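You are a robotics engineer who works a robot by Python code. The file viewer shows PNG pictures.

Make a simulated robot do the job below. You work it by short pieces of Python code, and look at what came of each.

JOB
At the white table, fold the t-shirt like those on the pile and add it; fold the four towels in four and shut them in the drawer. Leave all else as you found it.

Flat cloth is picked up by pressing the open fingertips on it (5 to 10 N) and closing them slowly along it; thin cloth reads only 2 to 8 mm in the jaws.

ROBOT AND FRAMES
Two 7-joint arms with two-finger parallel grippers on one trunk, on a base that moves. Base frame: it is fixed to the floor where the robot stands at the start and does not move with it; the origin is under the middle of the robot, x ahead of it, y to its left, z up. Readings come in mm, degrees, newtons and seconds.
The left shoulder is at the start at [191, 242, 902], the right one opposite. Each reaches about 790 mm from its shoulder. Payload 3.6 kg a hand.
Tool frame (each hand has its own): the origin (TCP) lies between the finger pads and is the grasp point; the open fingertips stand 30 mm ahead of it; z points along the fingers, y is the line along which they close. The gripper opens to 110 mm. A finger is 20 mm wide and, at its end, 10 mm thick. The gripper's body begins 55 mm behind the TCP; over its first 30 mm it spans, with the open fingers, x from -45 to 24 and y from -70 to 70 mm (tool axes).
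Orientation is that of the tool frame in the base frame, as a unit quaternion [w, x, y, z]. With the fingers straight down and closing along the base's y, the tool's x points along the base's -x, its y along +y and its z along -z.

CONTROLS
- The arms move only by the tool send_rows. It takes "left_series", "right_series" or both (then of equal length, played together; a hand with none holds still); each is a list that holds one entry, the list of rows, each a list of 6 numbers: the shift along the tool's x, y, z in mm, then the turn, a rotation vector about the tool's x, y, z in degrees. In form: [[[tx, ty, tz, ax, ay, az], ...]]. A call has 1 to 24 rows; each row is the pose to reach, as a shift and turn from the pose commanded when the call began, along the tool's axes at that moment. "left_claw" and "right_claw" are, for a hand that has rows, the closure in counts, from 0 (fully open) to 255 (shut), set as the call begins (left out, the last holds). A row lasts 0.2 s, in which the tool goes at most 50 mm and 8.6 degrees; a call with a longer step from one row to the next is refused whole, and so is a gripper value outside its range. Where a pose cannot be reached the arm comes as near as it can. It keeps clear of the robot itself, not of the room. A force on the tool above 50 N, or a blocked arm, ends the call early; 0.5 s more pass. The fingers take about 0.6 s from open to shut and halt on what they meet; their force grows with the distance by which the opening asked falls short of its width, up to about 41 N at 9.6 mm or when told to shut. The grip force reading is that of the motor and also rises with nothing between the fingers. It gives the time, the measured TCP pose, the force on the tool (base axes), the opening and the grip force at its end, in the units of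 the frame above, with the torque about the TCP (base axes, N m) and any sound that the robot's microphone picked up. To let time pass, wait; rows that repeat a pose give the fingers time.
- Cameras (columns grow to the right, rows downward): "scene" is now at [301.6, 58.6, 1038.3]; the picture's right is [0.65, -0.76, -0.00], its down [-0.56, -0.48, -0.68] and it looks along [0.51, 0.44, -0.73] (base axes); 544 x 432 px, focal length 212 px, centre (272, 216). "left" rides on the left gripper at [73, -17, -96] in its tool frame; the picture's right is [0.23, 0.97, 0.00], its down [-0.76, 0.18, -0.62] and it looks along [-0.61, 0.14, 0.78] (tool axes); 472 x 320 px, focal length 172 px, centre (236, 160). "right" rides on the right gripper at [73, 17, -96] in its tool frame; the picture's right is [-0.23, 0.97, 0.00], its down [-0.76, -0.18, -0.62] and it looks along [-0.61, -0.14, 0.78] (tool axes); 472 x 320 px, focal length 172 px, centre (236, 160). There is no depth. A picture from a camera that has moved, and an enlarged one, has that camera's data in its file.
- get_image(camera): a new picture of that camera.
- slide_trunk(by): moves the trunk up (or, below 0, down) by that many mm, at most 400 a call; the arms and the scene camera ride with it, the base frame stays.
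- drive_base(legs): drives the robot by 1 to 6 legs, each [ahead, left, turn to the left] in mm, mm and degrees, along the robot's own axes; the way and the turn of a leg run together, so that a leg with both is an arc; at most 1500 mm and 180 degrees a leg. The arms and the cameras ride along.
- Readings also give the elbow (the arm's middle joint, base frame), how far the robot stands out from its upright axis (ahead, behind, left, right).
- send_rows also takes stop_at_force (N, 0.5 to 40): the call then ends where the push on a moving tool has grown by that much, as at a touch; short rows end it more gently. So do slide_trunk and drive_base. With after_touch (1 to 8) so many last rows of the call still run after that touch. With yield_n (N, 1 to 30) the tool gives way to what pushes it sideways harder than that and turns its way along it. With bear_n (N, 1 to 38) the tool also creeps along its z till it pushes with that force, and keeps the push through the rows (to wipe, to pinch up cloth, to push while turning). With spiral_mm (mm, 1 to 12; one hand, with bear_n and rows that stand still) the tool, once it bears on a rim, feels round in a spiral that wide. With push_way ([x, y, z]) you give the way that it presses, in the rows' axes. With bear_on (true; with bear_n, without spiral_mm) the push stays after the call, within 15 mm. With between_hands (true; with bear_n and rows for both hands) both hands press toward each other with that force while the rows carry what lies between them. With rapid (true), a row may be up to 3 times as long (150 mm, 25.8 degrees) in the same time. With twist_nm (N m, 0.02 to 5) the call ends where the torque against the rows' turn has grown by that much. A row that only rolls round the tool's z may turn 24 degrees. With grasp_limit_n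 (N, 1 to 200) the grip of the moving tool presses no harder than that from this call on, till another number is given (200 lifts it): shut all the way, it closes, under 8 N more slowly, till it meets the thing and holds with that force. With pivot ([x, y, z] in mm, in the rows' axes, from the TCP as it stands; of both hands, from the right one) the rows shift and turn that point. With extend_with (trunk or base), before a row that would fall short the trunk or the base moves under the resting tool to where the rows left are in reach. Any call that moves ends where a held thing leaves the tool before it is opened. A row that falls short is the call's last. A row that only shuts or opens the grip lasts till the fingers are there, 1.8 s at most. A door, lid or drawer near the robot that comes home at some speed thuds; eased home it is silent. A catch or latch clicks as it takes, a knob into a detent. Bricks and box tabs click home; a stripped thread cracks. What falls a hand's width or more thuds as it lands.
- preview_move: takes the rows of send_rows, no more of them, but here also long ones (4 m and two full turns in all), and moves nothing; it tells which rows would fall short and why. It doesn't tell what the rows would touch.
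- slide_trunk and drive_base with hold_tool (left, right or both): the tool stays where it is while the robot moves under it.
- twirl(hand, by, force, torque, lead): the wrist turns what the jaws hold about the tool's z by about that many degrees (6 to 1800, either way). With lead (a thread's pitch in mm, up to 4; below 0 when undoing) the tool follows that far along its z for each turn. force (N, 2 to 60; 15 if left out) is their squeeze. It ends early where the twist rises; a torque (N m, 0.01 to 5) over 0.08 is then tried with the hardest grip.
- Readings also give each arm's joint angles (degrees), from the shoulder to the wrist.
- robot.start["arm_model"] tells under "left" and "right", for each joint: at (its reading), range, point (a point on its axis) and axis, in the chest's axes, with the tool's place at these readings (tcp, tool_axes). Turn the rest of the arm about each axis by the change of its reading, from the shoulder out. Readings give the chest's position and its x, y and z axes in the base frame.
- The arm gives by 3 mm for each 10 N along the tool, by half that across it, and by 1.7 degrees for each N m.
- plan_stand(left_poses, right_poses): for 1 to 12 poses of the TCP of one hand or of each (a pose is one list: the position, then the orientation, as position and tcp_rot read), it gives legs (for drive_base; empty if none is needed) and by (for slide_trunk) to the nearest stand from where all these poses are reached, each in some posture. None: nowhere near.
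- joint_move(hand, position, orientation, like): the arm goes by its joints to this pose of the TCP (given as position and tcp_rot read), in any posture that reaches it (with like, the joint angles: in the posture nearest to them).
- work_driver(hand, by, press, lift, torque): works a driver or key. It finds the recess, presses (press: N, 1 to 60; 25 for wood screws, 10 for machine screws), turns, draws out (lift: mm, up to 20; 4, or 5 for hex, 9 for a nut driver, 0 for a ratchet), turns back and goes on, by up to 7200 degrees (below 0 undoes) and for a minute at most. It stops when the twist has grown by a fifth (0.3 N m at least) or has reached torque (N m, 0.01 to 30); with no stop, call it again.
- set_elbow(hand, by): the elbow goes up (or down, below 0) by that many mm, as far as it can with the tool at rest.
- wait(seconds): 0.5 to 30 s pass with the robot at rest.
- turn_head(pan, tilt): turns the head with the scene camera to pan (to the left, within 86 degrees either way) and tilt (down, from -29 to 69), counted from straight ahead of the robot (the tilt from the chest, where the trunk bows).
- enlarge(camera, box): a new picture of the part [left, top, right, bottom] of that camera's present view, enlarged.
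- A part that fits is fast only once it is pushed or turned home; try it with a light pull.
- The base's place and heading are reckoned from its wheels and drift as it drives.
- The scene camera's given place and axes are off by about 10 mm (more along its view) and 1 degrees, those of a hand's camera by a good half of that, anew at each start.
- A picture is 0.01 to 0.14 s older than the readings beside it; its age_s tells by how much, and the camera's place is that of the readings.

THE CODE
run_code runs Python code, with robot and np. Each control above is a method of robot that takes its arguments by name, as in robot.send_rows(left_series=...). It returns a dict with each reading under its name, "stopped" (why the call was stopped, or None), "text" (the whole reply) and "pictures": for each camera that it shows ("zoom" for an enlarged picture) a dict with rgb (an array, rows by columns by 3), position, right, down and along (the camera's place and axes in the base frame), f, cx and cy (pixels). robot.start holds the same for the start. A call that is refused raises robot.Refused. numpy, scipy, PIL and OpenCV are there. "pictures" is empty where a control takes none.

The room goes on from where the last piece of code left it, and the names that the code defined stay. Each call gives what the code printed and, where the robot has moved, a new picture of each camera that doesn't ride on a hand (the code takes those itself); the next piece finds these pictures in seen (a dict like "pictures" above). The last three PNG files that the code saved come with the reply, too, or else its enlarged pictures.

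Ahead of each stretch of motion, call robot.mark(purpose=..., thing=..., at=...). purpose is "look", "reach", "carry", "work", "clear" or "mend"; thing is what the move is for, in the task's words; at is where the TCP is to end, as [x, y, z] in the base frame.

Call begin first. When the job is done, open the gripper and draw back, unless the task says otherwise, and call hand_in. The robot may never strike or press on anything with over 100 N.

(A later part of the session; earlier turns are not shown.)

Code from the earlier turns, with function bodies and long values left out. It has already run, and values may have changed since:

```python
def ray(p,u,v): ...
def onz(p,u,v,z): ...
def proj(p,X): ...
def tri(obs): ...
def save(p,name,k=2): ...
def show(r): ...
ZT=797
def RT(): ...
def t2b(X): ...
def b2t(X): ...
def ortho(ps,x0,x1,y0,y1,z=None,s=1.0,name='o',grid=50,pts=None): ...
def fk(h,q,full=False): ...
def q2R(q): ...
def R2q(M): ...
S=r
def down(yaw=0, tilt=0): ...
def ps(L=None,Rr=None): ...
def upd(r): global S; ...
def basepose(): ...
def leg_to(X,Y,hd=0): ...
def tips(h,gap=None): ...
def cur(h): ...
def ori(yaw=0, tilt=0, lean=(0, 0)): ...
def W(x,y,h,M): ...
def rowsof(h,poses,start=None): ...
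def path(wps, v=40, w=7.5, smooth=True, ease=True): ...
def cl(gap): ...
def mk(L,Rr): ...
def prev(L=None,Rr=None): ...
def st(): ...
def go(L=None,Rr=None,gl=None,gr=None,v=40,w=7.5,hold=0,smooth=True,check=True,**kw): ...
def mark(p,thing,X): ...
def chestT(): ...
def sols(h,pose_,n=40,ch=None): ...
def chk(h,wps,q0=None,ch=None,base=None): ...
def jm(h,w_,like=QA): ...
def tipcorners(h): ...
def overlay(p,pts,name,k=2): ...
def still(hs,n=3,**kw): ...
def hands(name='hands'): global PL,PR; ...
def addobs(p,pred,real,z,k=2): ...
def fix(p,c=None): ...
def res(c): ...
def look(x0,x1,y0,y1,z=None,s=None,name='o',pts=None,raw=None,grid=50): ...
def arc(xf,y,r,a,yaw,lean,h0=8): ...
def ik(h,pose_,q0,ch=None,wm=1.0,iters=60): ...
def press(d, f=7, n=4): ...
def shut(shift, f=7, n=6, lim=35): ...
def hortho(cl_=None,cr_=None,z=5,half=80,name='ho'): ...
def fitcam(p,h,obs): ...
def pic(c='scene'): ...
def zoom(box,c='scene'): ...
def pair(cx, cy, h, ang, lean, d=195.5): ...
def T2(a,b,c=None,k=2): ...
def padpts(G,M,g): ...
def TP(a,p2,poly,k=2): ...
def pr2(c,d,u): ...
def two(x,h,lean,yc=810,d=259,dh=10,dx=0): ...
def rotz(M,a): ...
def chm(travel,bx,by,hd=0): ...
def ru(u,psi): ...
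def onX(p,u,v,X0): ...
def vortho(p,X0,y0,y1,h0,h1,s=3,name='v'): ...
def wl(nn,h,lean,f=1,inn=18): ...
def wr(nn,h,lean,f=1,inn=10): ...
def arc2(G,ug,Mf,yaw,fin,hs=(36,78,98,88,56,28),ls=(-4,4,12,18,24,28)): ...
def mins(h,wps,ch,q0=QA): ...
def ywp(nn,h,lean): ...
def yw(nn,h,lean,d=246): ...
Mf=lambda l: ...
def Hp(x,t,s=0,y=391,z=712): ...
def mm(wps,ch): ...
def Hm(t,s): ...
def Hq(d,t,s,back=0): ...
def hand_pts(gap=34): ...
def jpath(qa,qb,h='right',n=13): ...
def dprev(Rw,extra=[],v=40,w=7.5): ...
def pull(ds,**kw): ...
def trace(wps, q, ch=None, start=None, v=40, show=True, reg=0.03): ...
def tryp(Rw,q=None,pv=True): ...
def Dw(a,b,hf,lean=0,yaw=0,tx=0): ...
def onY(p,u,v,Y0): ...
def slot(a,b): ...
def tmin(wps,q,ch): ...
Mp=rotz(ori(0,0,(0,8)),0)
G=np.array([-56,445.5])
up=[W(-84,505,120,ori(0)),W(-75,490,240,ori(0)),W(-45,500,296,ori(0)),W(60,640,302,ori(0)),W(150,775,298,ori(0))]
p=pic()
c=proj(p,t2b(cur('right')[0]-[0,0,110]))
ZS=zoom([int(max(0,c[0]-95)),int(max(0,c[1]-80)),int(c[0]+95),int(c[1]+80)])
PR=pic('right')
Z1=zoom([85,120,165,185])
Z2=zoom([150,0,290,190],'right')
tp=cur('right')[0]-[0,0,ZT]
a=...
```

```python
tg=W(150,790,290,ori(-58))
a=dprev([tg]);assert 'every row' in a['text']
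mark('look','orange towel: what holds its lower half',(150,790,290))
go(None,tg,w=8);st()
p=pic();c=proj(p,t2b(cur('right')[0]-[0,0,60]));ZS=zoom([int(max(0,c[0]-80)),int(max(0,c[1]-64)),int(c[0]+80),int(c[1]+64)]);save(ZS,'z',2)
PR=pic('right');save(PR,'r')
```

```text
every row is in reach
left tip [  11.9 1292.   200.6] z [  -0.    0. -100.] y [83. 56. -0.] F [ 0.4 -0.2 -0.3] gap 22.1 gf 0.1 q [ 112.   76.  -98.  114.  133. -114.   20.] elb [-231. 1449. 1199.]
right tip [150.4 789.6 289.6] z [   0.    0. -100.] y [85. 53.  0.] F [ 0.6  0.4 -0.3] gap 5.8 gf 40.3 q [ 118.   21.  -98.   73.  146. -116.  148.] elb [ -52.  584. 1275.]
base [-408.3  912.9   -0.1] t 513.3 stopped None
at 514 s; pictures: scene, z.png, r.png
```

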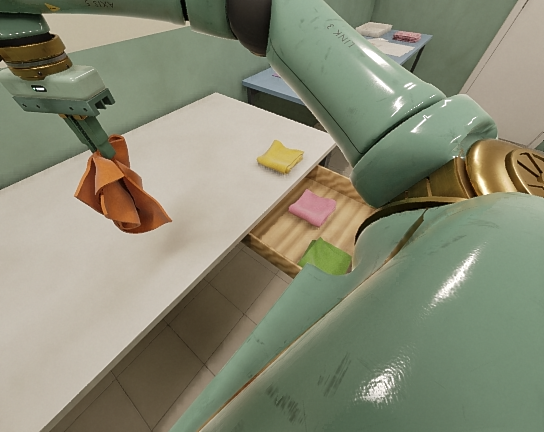

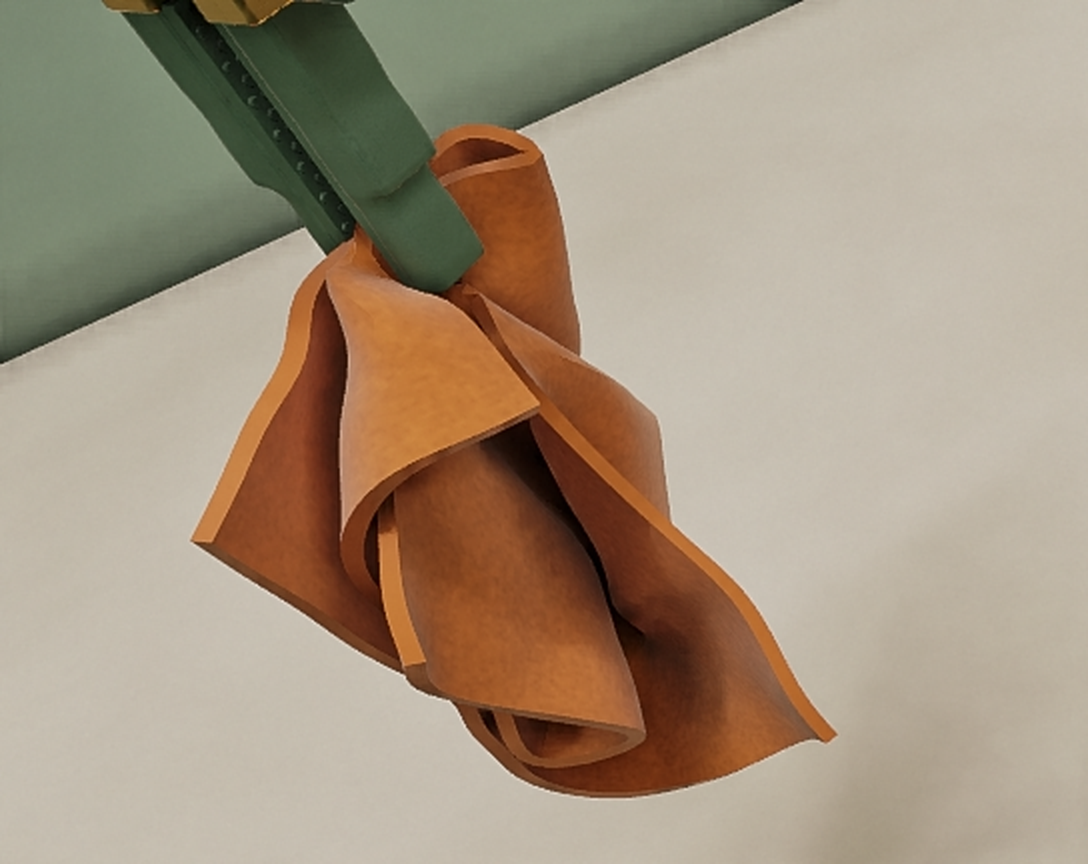

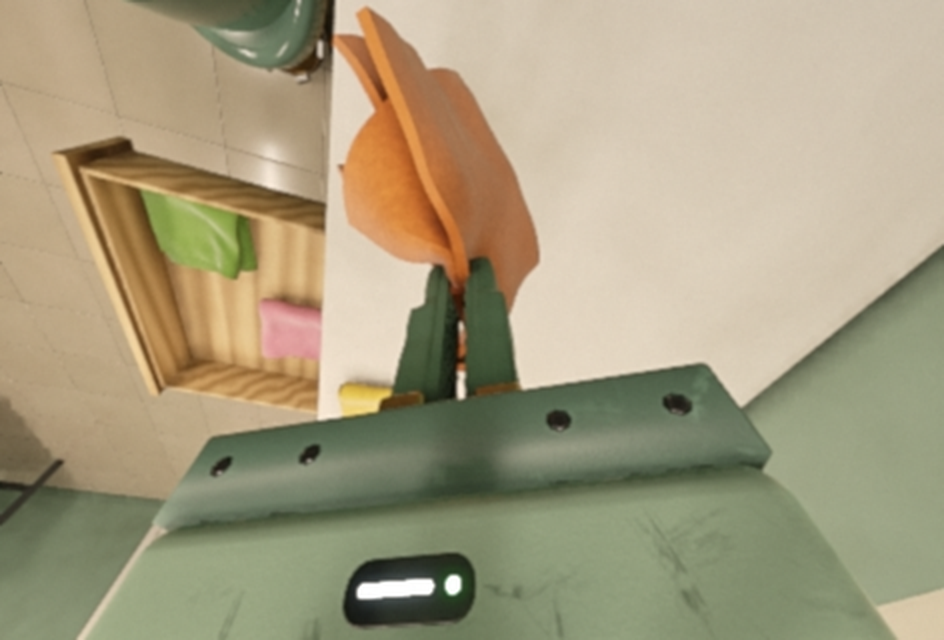

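```python
C,e=T2((ZS,200,542),(PR,367,10));print('corner',C,e)
Ta=TP((ZS,275,385),PR,[(367,10),(410,125),(440,215),(458,260)]);print('top edge',Ta)
Tb=TP((ZS,320,615),PR,[(370,10),(400,42),(430,68),(458,72)]);print('side edge',Tb)
e1=Ta[0]-C;e1/=np.linalg.norm(e1);e2=Tb[0]-C;e2/=np.linalg.norm(e2);nn=np.cross(e1,e2);nn/=np.linalg.norm(nn);print(np.round(e1*100),np.round(e2*100),np.round(nn*100),np.degrees(np.arccos(e1@e2)))
e2o=np.cross(nn,e1);tau=np.radians(42)
z=np.cos(tau)*e2o+np.sin(tau)*e1;x=-(np.cos(tau)*e1-np.sin(tau)*e2o);ML=np.column_stack([x,np.cross(z,x),z]);print(np.round(ML.T*100))
GL=C+z*30
pre=W(*(GL-z*55),ML);gr=W(*GL,ML)
Lw=[W(30,1120,300,ori(-60,20)),W(*(GL-z*130+[0,25,-10]),ML),pre]
chk('left',Lw+[gr]);prev(Lw+[gr]);
```

```text
corner [ 95.8 867.1 285. ] [1.4 1.4]
top edge (array([120. , 835.5, 295.6]), array([0.1, 0.1]), array([419.2, 152.7]))
side edge (array([ 96.6, 862.5, 253.1]), array([0., 0.]), array([387.7,  28.9]))
[ 59. -77.  26.] [  2. -14. -99.] [80. 59. -7.] 97.45873446247597
[[-37.  40. -84.]
 [ 80.  59.  -7.]
 [ 47. -70. -54.]]
left [  30. 1120.  300.] e 0 m 24 [ 110.   62.  -78.  120.  138. -103.   34.] elb [-164. 1413. 1219.]
left [ 49. 962. 329.] e 0 m 10 [ 88.  51. -62. 134.  90. -67.  53.] elb [-120. 1380. 1151.]
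left [ 84. 885. 299.] e 0 m 21 [ 83.  34. -66. 123.  78. -71.  57.] elb [ -68. 1306. 1119.]
left [110. 846. 269.] e 0 m 30 [ 79.  26. -67. 114.  72. -69.  53.] elb [ -56. 1266. 1093.]
every row is in reach
at 515 s; pictures: scene
```

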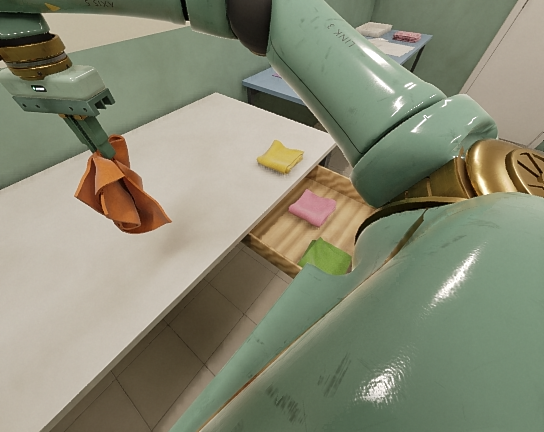

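```python
st()
print(C,GL,ML,pre,gr)
```

```text
left tip [  11.9 1292.   200.6] z [  -0.    0. -100.] y [83. 56. -0.] F [ 0.4 -0.2 -0.3] gap 22.1 gf 0.1 q [ 112.   76.  -98.  114.  133. -114.   20.] elb [-231. 1449. 1199.]
right tip [150.4 789.6 289.6] z [   0.    0. -100.] y [85. 53.  0.] F [ 0.6  0.4 -0.3] gap 5.8 gf 40.3 q [ 118.   21.  -98.   73.  146. -116.  148.] elb [ -52.  584. 1275.]
base [-408.3  912.9   -0.1] t 513.3 stopped None
[ 95.8 867.1 285. ] [109.9 846.3 268.7] [[-0.4  0.8  0.5]
 [ 0.4  0.6 -0.7]
 [-0.8 -0.1 -0.5]] (array([  84. ,  884.5, 1095.6]), array([[-0.4,  0.8,  0.5],
       [ 0.4,  0.6, -0.7],
       [-0.8, -0.1, -0.5]])) (array([ 109.9,  846.3, 1065.7]), array([[-0.4,  0.8,  0.5],
       [ 0.4,  0.6, -0.7],
       [-0.8, -0.1, -0.5]]))
at 515 s; pictures: none, as the robot has not moved
```

```python
p=pic();save(p,'s',2)
uv=proj(p,t2b([[95.8,867.1,ZT+285],[150,790,ZT+290],[150,790,ZT+0]]));print(uv)
c=uv[0]
Z=zoom([int(c[0]-50),int(c[1]-50),int(c[0]+110),int(c[1]+110)]);save(Z,'z',2)
hands()
print(Lw)
```

```text
[[ 75.  195.7]
 [106.9 155.2]
 [168.9 240. ]]
[(array([  30., 1120., 1097.]), array([[-0.5,  0.9,  0.2],
       [ 0.8,  0.5, -0.3],
       [-0.3,  0. , -0.9]])), (array([  48.8,  961.7, 1126.3]), array([[-0.4,  0.8,  0.5],
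       [ 0.4,  0.6, -0.7],
       [-0.8, -0.1, -0.5]])), (array([  84. ,  884.5, 1095.6]), array([[-0.4,  0.8,  0.5],
       [ 0.4,  0.6, -0.7],
       [-0.8, -0.1, -0.5]]))]
at 515 s; pictures: s.png, z.png, hands.png
```

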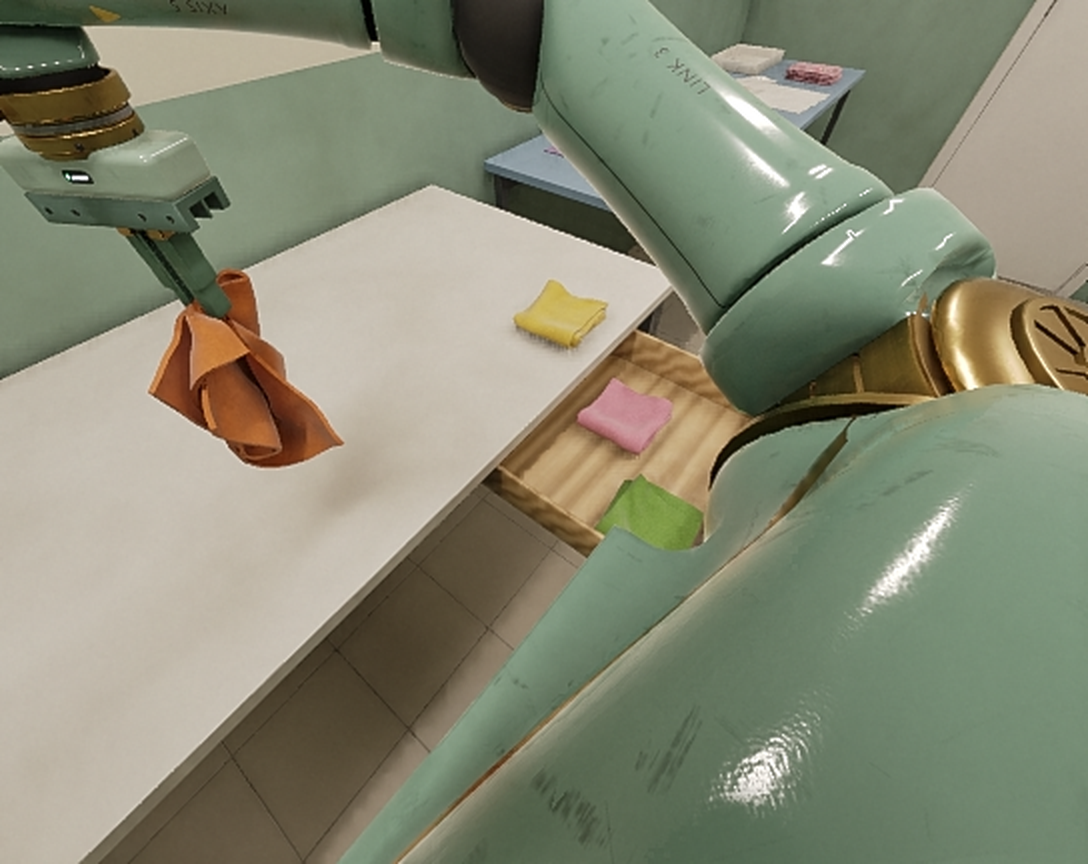

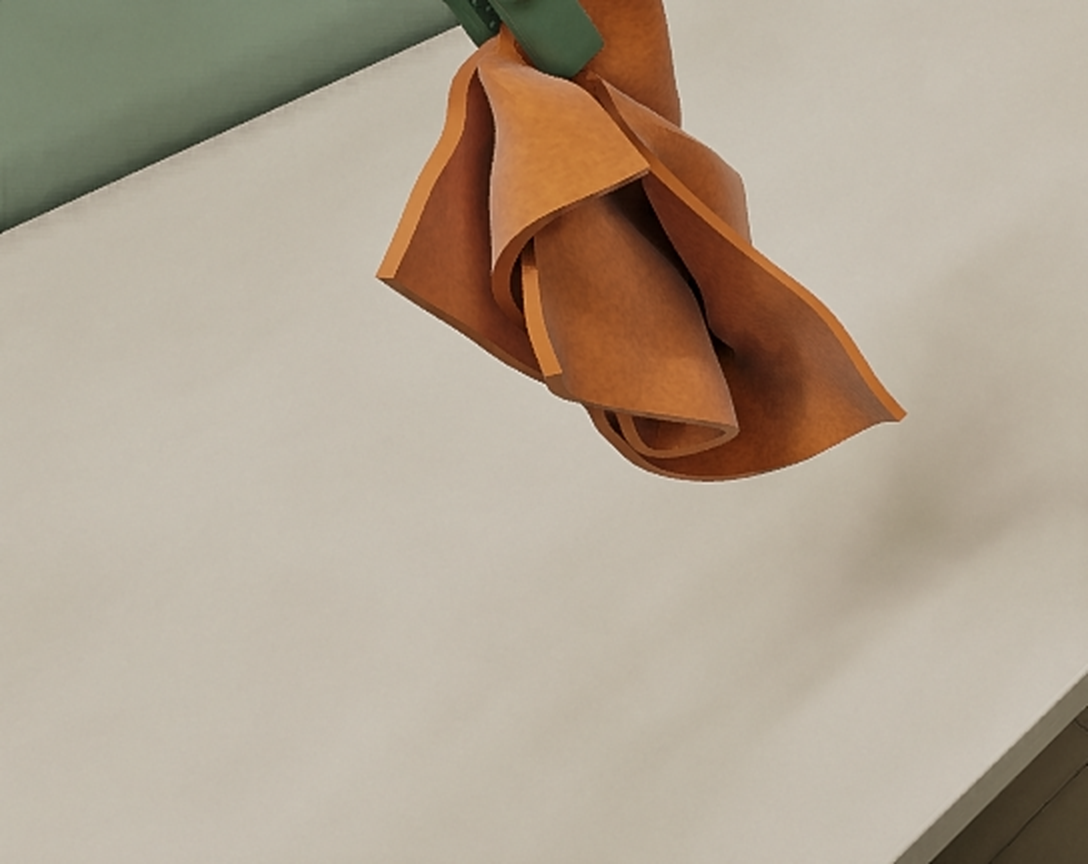

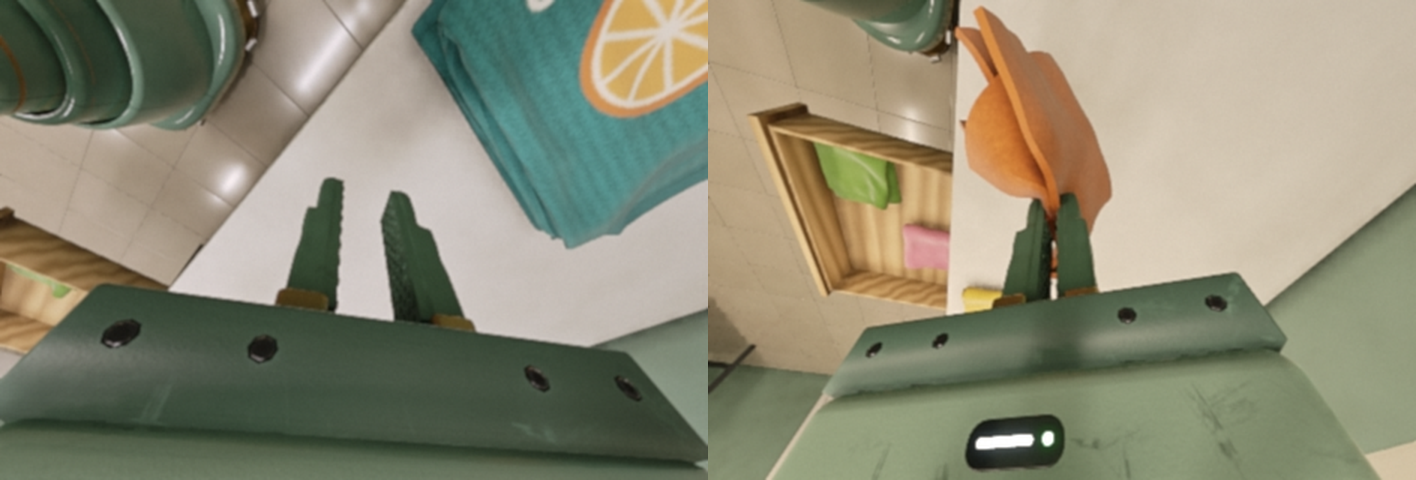

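```python
mark('mend','orange towel',GL)
go(Lw,None,gl=36)
st()
p=pic();uv=proj(p,t2b([[95.8,867.1,ZT+285]]));c=uv[0]
Z=zoom([max(0,int(c[0]-60)),int(c[1]-60),int(c[0]+100),int(c[1]+70)]);save(Z,'z',1.6)
hands()
```

```text
left tip [ 83.  884.6 300. ] z [ 47. -70. -54.] y [80. 59. -7.] F [ 0.1 -0.2  0. ] gap 36.1 gf 0.0 q [101.  38. -84. 123.  75. -55.  61.] elb [ -70. 1322. 1190.]
right tip [149.5 790.  290.1] z [   0.   -0. -100.] y [85. 53.  0.] F [ 0.8  0.2 -0.2] gap 5.8 gf 40.3 q [ 118.   21.  -98.   73.  146. -116.  148.] elb [ -52.  584. 1275.]
base [-408.3  912.9   -0.1] t 518.3 stopped None
at 519 s; pictures: scene, z.png, hands.png
```

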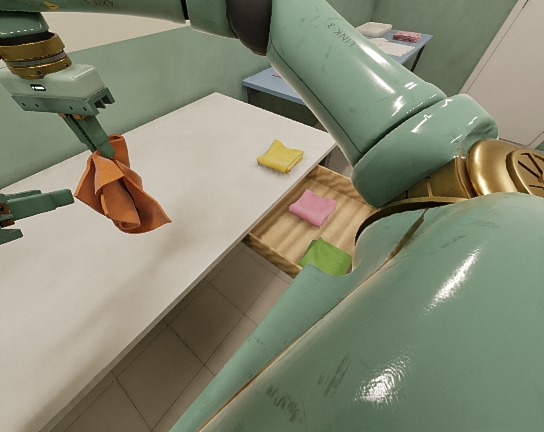

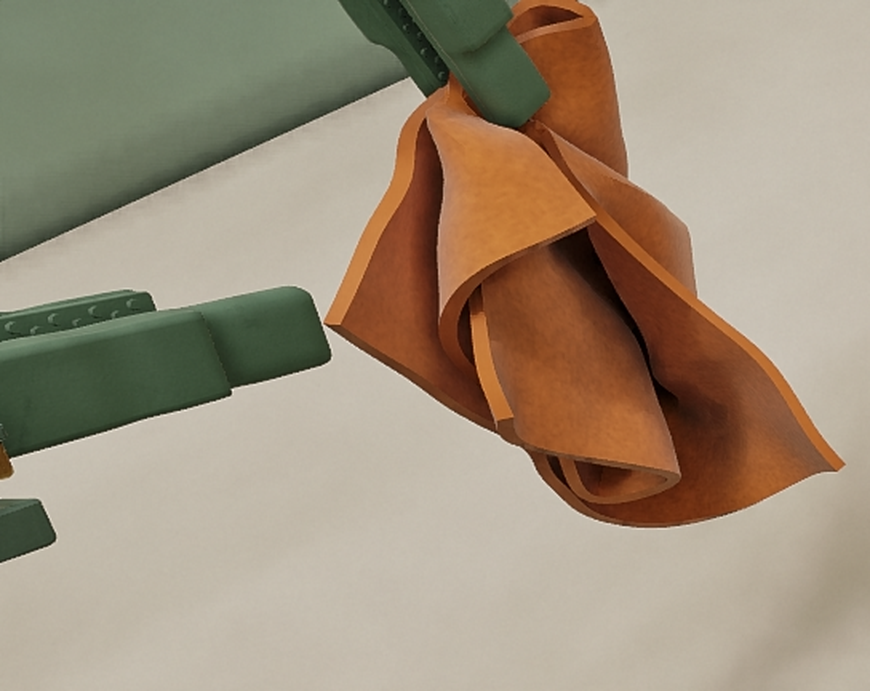

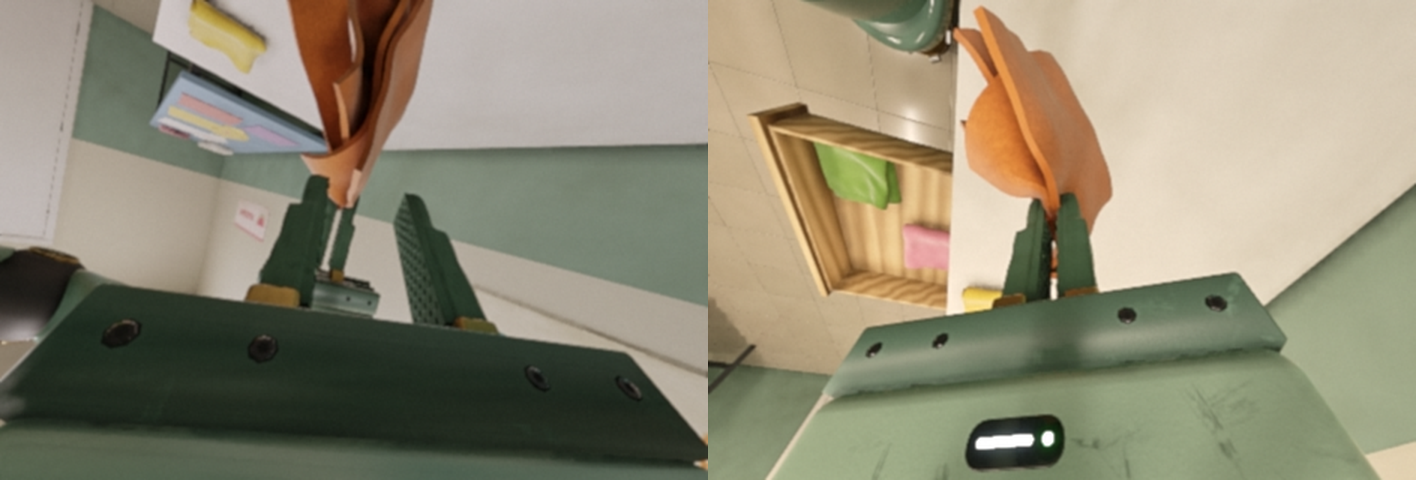

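```python
ZL=zoom([170,50,300,160],'left');save(ZL,'zl',2)
print(Z['rgb'].shape,ZL['rgb'].shape)
```

```text
(432, 544, 3) (320, 472, 3)
at 519 s; pictures: zl.png
```

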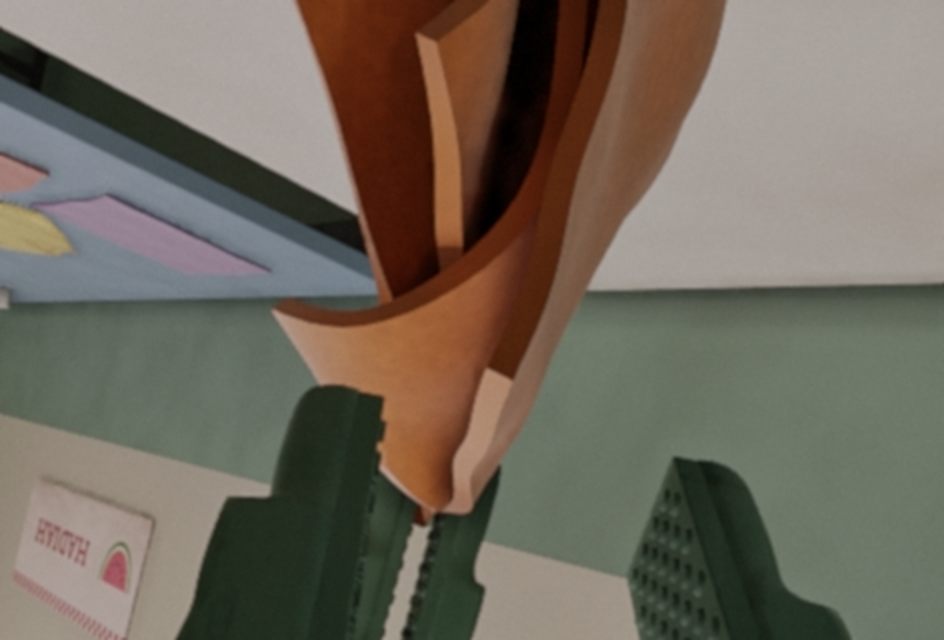

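```python
Cn,e=T2((Z,332/1.6*2,324/1.6*2),(ZL,500,374));print(Cn,e)
p,M=cur('left');print(M.T@(Cn+[0,0,ZT]-p))
# pads
for nm,(u,v) in dict(a=(383,398),b=(676,459)).items():
    r=ray(ZL,u/2,v/2);o=b2t(ZL['position']);r=RT().T@r
    o=M.T@(o-p);r=M.T@r;t=(10-o[0])/r[0];print(nm,o+t*r)
overlay(ZL,padpts(GL,ML,36),'zl',2)
```

```text
[ 93.6 867.1 283.1] [2. 2.]
[ 3.1 -0.6 26.4]
a [ 10.  -18.3  -0.4]
b [10.  19.8 -0.2]
at 519 s; pictures: zl.png
```

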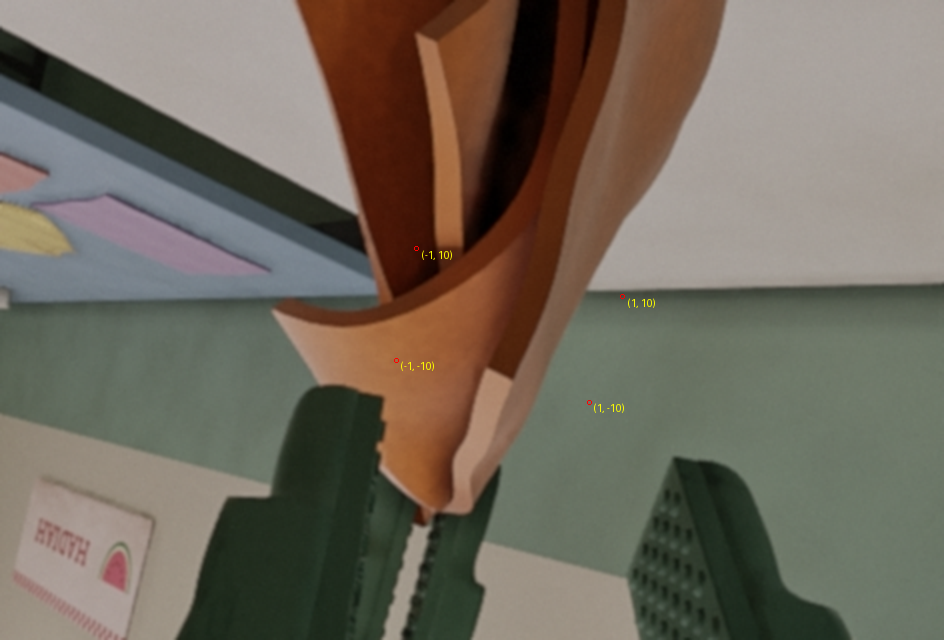

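```python
Cn2,e=T2((Z,440/1.6*2,310/1.6*2),(ZL,510,230));print(M.T@(Cn2+[0,0,ZT]-p),e)
GL=p+M@np.array([2,2,54])-[0,0,ZT]
go([W(*GL,ML)],None,v=25)
st()
p_=pic();uv=proj(p_,t2b([[95.8,867.1,ZT+285]]));c=uv[0]
Z=zoom([max(0,int(c[0]-60)),int(c[1]-60),int(c[0]+100),int(c[1]+70)]);save(Z,'z',1.6)
ZL=zoom([170,50,300,160],'left');save(ZL,'zl',2)
```

```text
[10.2  0.8 64.1] [5.1 5.1]
left tip [109.8 848.9 267.6] z [ 47. -70. -54.] y [80. 59. -6.] F [-0.1 -0.2  0.5] gap 36.1 gf 0.1 q [ 96.  31. -86. 115.  68. -53.  61.] elb [ -50. 1286. 1166.]
right tip [149.6 789.8 290.1] z [   0.   -0. -100.] y [85. 53.  0.] F [ 0.7  0.  -0.3] gap 5.8 gf 39.6 q [ 118.   21.  -98.   73.  146. -116.  148.] elb [ -52.  584. 1275.]
base [-408.3  912.9   -0.1] t 520.3 stopped None
at 521 s; pictures: scene, z.png, zl.png
```

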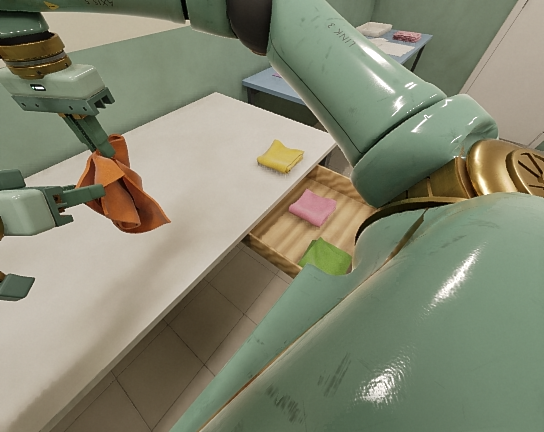

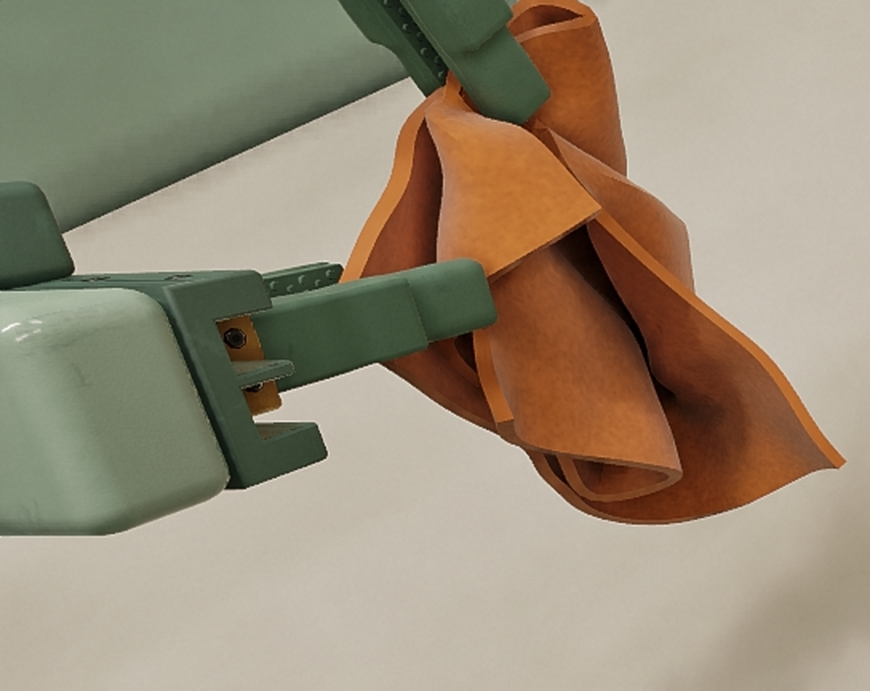

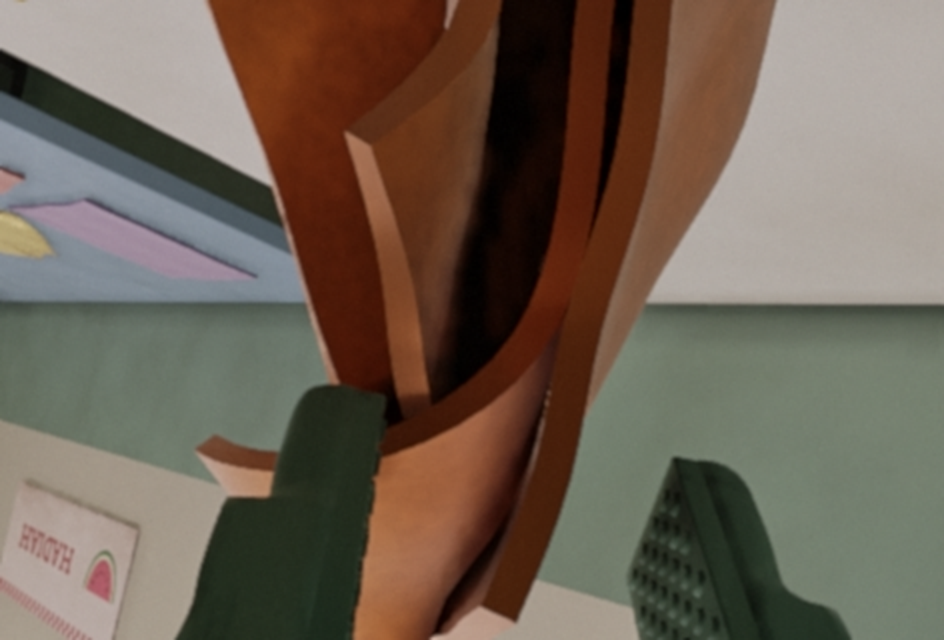

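```python
r=upd(robot.send_rows(left_series=[[[0,0,-4,0,0,0]]*5],left_claw=255,grasp_limit_n=35))
st()
Z=zoom([max(0,int(c[0]-60)),int(c[1]-60),int(c[0]+100),int(c[1]+70)]);save(Z,'z',1.6)
ZL=zoom([170,50,300,160],'left');save(ZL,'zl',2)
```

```text
left tip [107.4 852.  270.5] z [ 47. -70. -54.] y [80. 59. -7.] F [ 0.1 -0.3  0.3] gap 3.0 gf 34.7 q [ 96.  31. -85. 116.  69. -53.  61.] elb [ -51. 1289. 1168.]
right tip [149.6 789.8 290.1] z [   0.   -0. -100.] y [85. 53.  0.] F [ 0.6  0.  -0.1] gap 5.8 gf 40.2 q [ 118.   21.  -98.   73.  146. -116.  148.] elb [ -52.  584. 1275.]
base [-408.3  912.9   -0.1] t 521.6 stopped None
at 522 s; pictures: scene, z.png, zl.png
```

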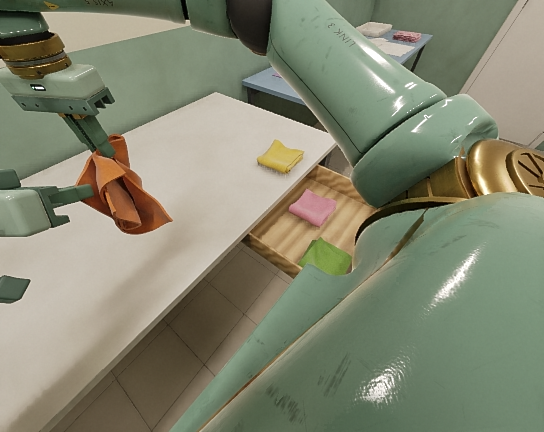

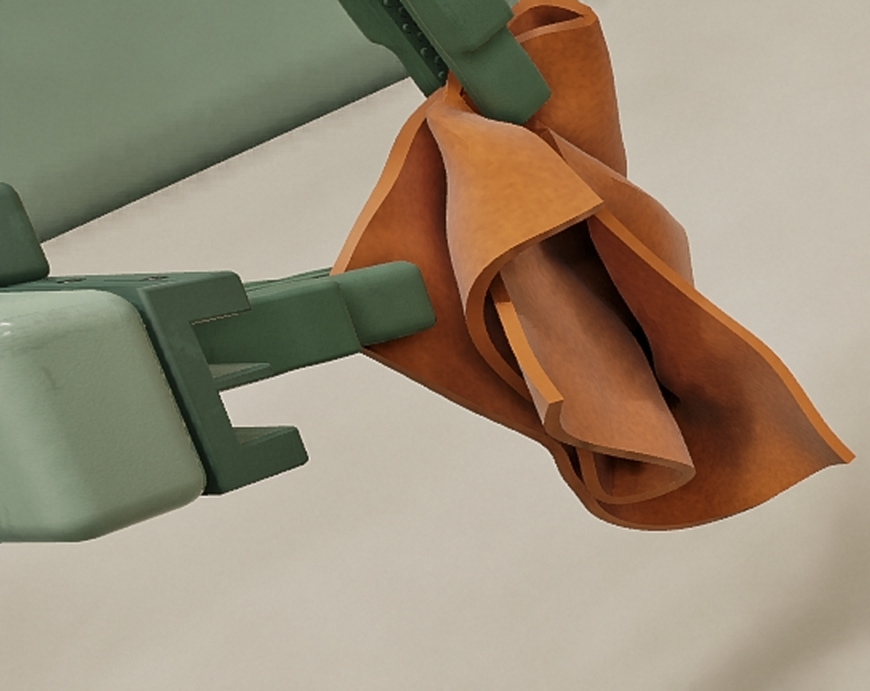

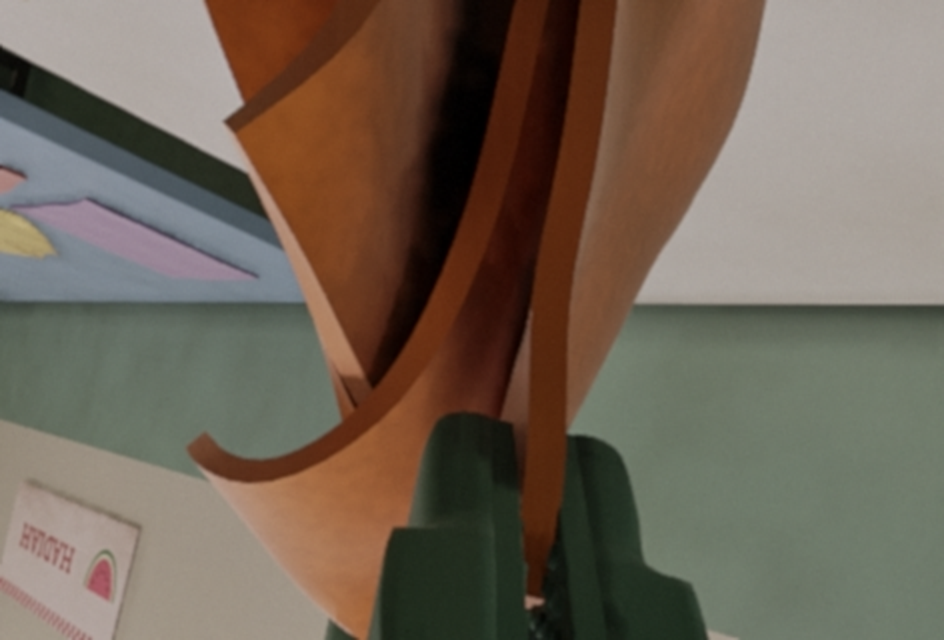

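```python
print(np.round(ori(-4,88)*100))
pl,Ml=cur('left');pr,Mr=cur('right')
Lw=[(pl+[4,14,14],Ml),W(140,930,370,ori(-68,0,(8,-14))),W(190,960,425,ori(-90,0,(0,0)))]
Rw=[(pr+[0,-8,14],Mr),W(130,720,300,ori(-45,15)),W(80,720,230,ori(-20,55))]
q=trace(Rw+[W(90,850,170,ori(-4,88)),W(190,880,170,ori(-4,88))],S['right_joint angles'],start=cur('right'))
prev(Lw,Rw);print(S.get('trunk_travel'),[k for k in S.keys()])
```

```text
[[  -3.    7.  100.]
 [   0.  100.   -7.]
 [-100.    0.   -3.]]
[150. 782. 304.] m 16 e 0 [ 120.   21.  -98.   72.  148. -118.  148.] elb [ -55.  581. 1282.]
[130. 720. 300.] m 18 e 0 [ 123.   32. -100.   93.  136. -117.  143.] elb [ -81.  528. 1289.]
[ 80. 720. 230.] m 6 e 0 [ 118.   35. -116.  137.   86. -123.  166.] elb [ -79.  511. 1256.]
[ 90. 850. 170.] m 0 e 0 [  73.   20. -109.  120.   28. -144.  158.] elb [ -68.  590. 1039.]
[190. 880. 170.] m 17 e 0 [  79.   14. -107.  100.   20. -117.  146.] elb [ -48.  622. 1068.]
left hand would fall short: row 3 (row 3: the arm is stretched; short by 13.0 mm and 4.0 degrees; the last pose is in reach with the trunk moved by 150.0 mm; with extend_with the robot looks for a place from which the rows are in reach)
None ['stopped', 'text', 't', 'left_position', 'left_tcp_rot', 'left_wrist_force', 'left_wrist_torque', 'left_finger_gap', 'left_grasp_force', 'left_joint angles', 'left_elbow', 'right_position', 'right_tcp_rot', 'right_wrist_force', 'right_wrist_torque', 'right_finger_gap', 'right_grasp_force', 'right_joint angles', 'right_elbow', 'trunk travel left (down, up)', 'robot x, y, heading', 'stands out', 'chest position', 'chest axes', 'head pan, tilt', 'pictures', "left joints allow a turn about the tool's z of", "right joints allow a turn about the tool's z of", 'left_mean force', 'right_mean force',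 'cut short', 'right hand out of reach, approached as far as the arm can']
at 523 s; pictures: scene
```

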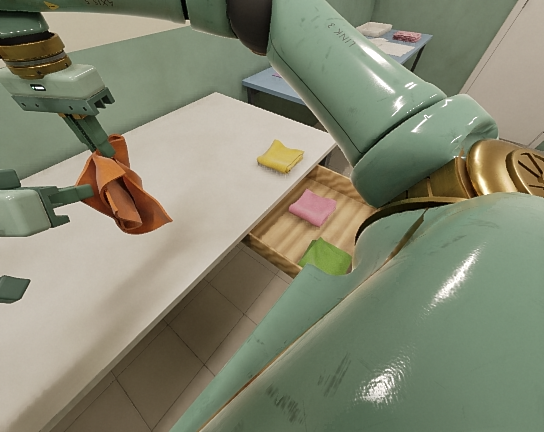

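```python
print(S['trunk travel left (down, up)'])
Lw=[(pl+[4,14,14],Ml),W(140,930,370,ori(-68,0,(12,-18))),W(190,960,420,ori(-90,0,(14,-10)))]
Rw=[(pr+[0,-8,14],Mr),W(140,720,300,ori(-45,15)),W(120,730,220,ori(-20,55))]
q=trace(Rw+[W(130,830,170,ori(-4,80)),W(200,870,170,ori(-4,80))],S['right_joint angles'],start=cur('right'))
prev(Lw,Rw);
```

```text
[-295.0, 468.0]
[150. 782. 304.] m 16 e 0 [ 120.   21.  -98.   72.  148. -118.  148.] elb [ -55.  581. 1282.]
[140. 720. 300.] m 18 e 0 [ 122.   31. -100.   90.  135. -118.  141.] elb [ -77.  532. 1287.]
[120. 730. 220.] m 14 e 0 [ 112.   34. -112.  128.   81. -119.  158.] elb [ -69.  517. 1232.]
[130. 830. 170.] m 8 e 0 [  87.   22. -114.  120.   38. -130.  159.] elb [ -46.  577. 1108.]
[200. 870. 170.] m 16 e 0 [  87.   15. -109.  102.   31. -112.  146.] elb [ -37.  615. 1106.]
every row is in reach
at 523 s; pictures: scene
```

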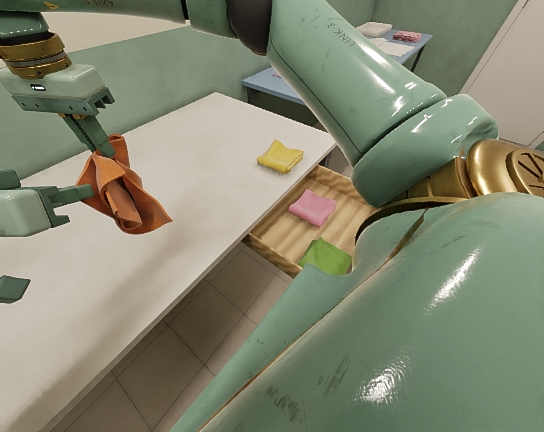

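```python
mark('mend','orange towel',[190,960,420])
still(['right'],2,right_claw=cl(40))
go(Lw,Rw,v=32,w=7)
upd(robot.turn_head(pan=0,tilt=40))
st()
p=pic();uv=proj(p,t2b([[190,960,ZT+230]]));c=uv[0]
Z=zoom([max(0,int(c[0]-110)),max(0,int(c[1]-90)),int(c[0]+110),int(c[1]+90)]);save(Z,'z',2)
hands()
```

```text
left tip [190.2 960.  420.3] z [ 24. -17. -95.] y [97.  2. 24.] F [ 0.1 -0.3 -0.3] gap 2.8 gf 34.5 q [ 125.   11.  -86.   57.  142. -116.   -2.] elb [ -55. 1184. 1316.]
right tip [119.7 730.  219.3] z [ 77. -28. -58.] y [35. 94.  0.] F [1.  0.6 0.4] gap 39.8 gf 0.0 q [ 110.   35. -109.  129.   82. -122.  158.] elb [ -69.  513. 1219.]
base [-408.3  912.9   -0.1] t 528.5 stopped None
at 529 s; pictures: scene, z.png, hands.png
```

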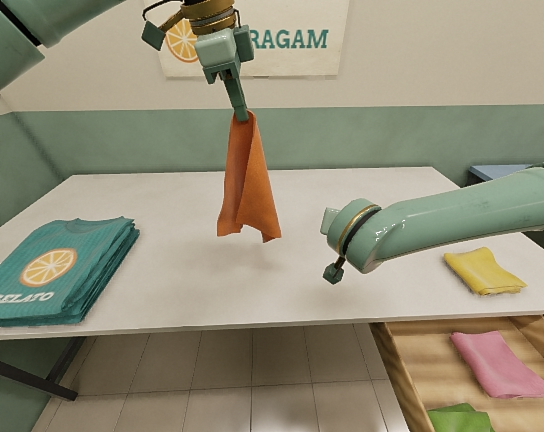

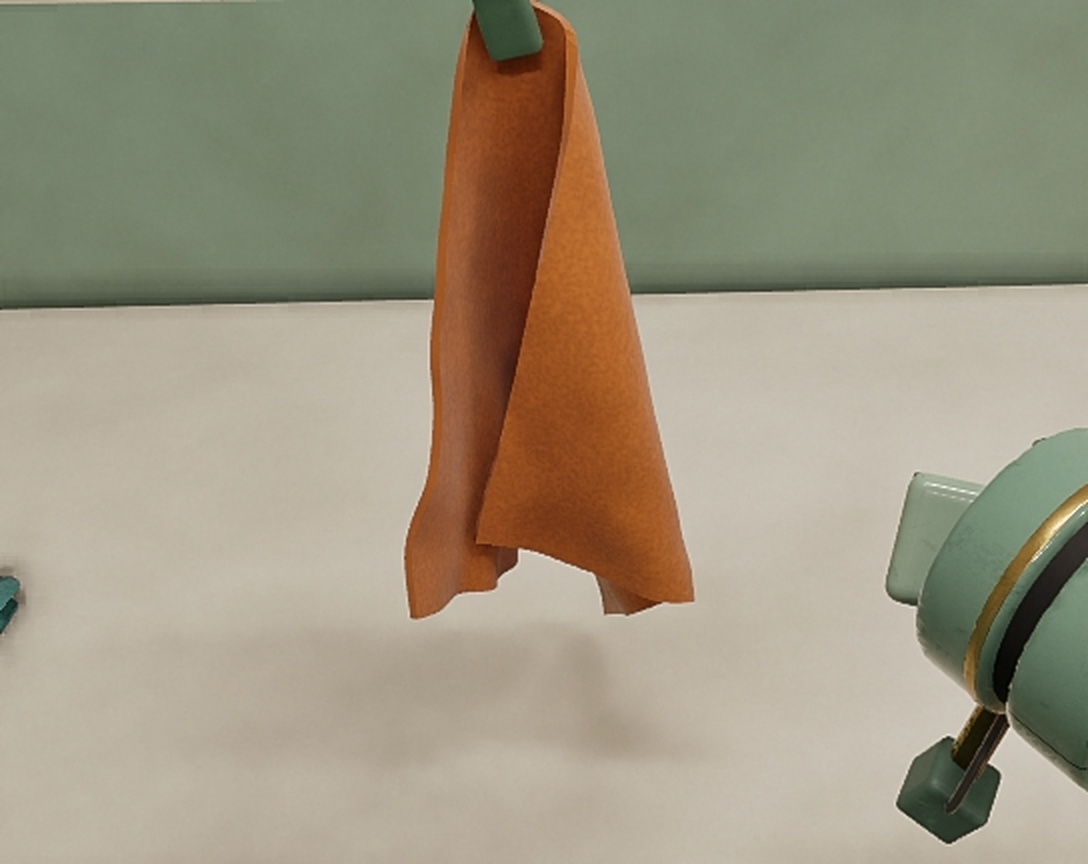

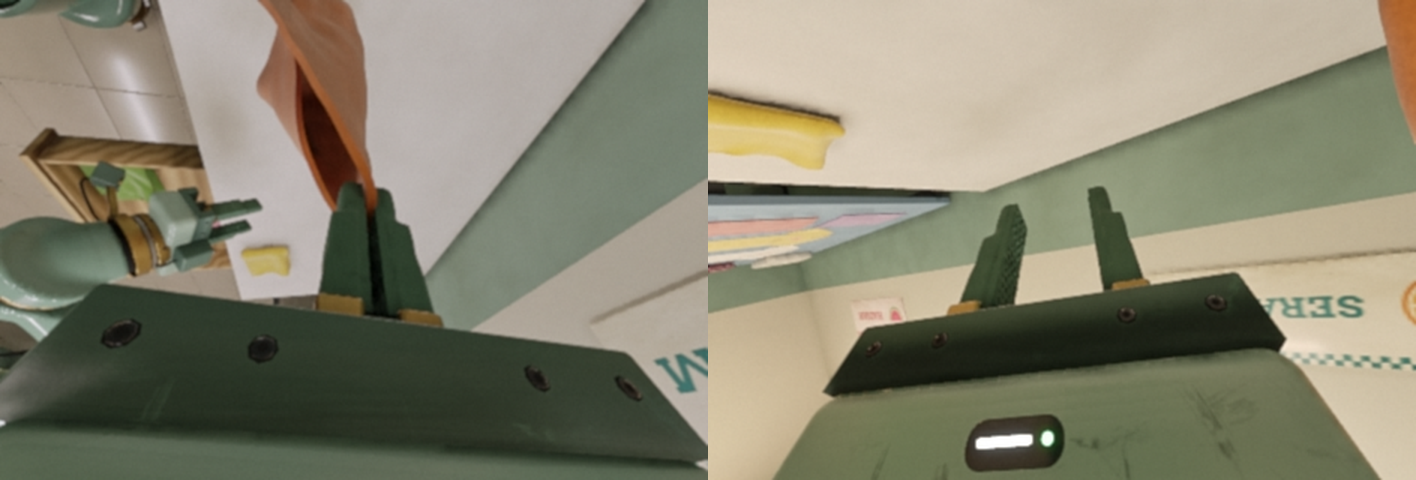

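```python
ZL=zoom([130,0,300,140],'left');save(ZL,'zl',2)
Z=zoom([205,185,295,255]);save(Z,'z',2)
top=np.array([190,960,420.])+cur('left')[1][:,2]*-25
for nm,(u,v) in dict(mx=(0,0)).items(): pass
print(top, b2t(Z['position']))
```

```text
[183.9 964.3 443.9] [-235.2  909.  1335.4]
at 532 s; pictures: zl.png, z.png
```

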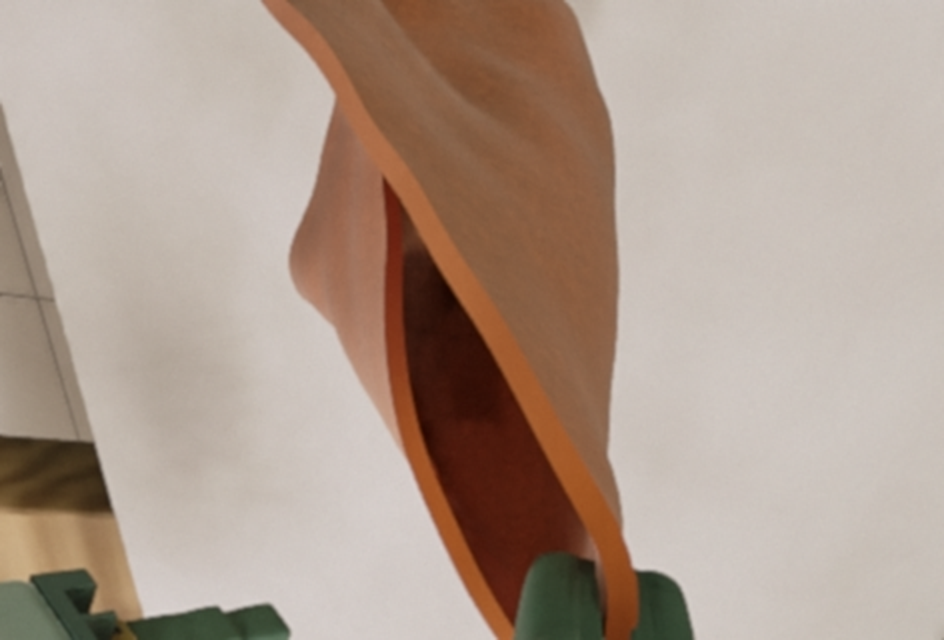

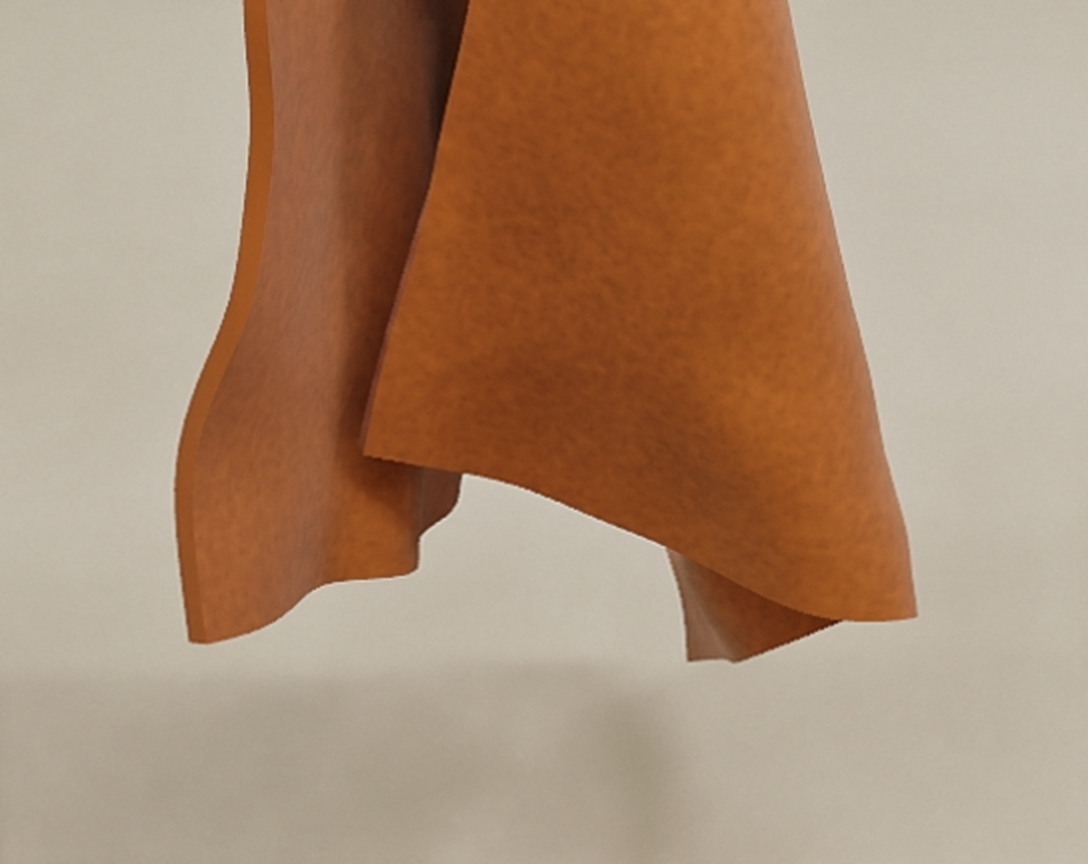

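```python
def alongray(Z,u,v,Xs,ref=None):
    o=b2t(Z['position'])-[0,0,ZT];r=RT().T@ray(Z,u/2,v/2)
    for X in Xs:
        P=o+r*(X-o[0])/r[0];print('  ',np.round(P),'dist',None if ref is None else round(np.linalg.norm(P-ref)), 'Lpix',np.round(proj(ZL,t2b(P+[0,0,ZT]))*2))
for nm,(u,v) in dict(mx=(364,455),px=(195,642),fold=(916,616),far=(690,660)).items():
    print(nm);alongray(Z,u,v,[120,140,160,180,200,220,250],top)
```

```text
mx
   [120. 988. 220.] dist 234 Lpix [215.  23.]
   [140. 992. 202.] dist 247 Lpix [294.  10.]
   [160. 997. 184.] dist 263 Lpix [364.  -2.]
   [ 180. 1001.  166.] dist 280 Lpix [426. -13.]
   [ 200. 1006.  148.] dist 299 Lpix [482. -23.]
   [ 220. 1010.  130.] dist 319 Lpix [533. -31.]
   [ 250. 1017.  103.] dist 351 Lpix [599. -43.]
px
   [ 120. 1027.  171.] dist 288 Lpix [ 217. -202.]
   [ 140. 1034.  150.] dist 305 Lpix [ 295. -213.]
   [ 160. 1040.  129.] dist 325 Lpix [ 365. -223.]
   [ 180. 1047.  108.] dist 346 Lpix [ 427. -233.]
   [ 200. 1053.   88.] dist 368 Lpix [ 482. -241.]
   [ 220. 1060.   67.] dist 391 Lpix [ 532. -248.]
   [ 250. 1070.   36.] dist 427 Lpix [ 598. -258.]
fold
   [120. 884. 177.] dist 286 Lpix [244. 336.]
   [140. 883. 156.] dist 302 Lpix [298. 325.]
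   [160. 881. 136.] dist 320 Lpix [345. 315.]
   [180. 880. 115.] dist 339 Lpix [388. 306.]
   [200. 879.  95.] dist 360 Lpix [426. 298.]
   [220. 877.  75.] dist 381 Lpix [461. 291.]
   [250. 875.  44.] dist 415 Lpix [507. 281.]
far
   [120. 929. 164.] dist 289 Lpix [239. 198.]
   [140. 930. 143.] dist 306 Lpix [298. 187.]
   [160. 931. 122.] dist 324 Lpix [349. 177.]
   [180. 932. 101.] dist 344 Lpix [395. 168.]
   [200. 934.  80.] dist 365 Lpix [437. 160.]
   [220. 935.  59.] dist 388 Lpix [474. 153.]
   [250. 936.  28.] dist 422 Lpix [524. 143.]
at 532 s; pictures: none, as the robot has not moved
```

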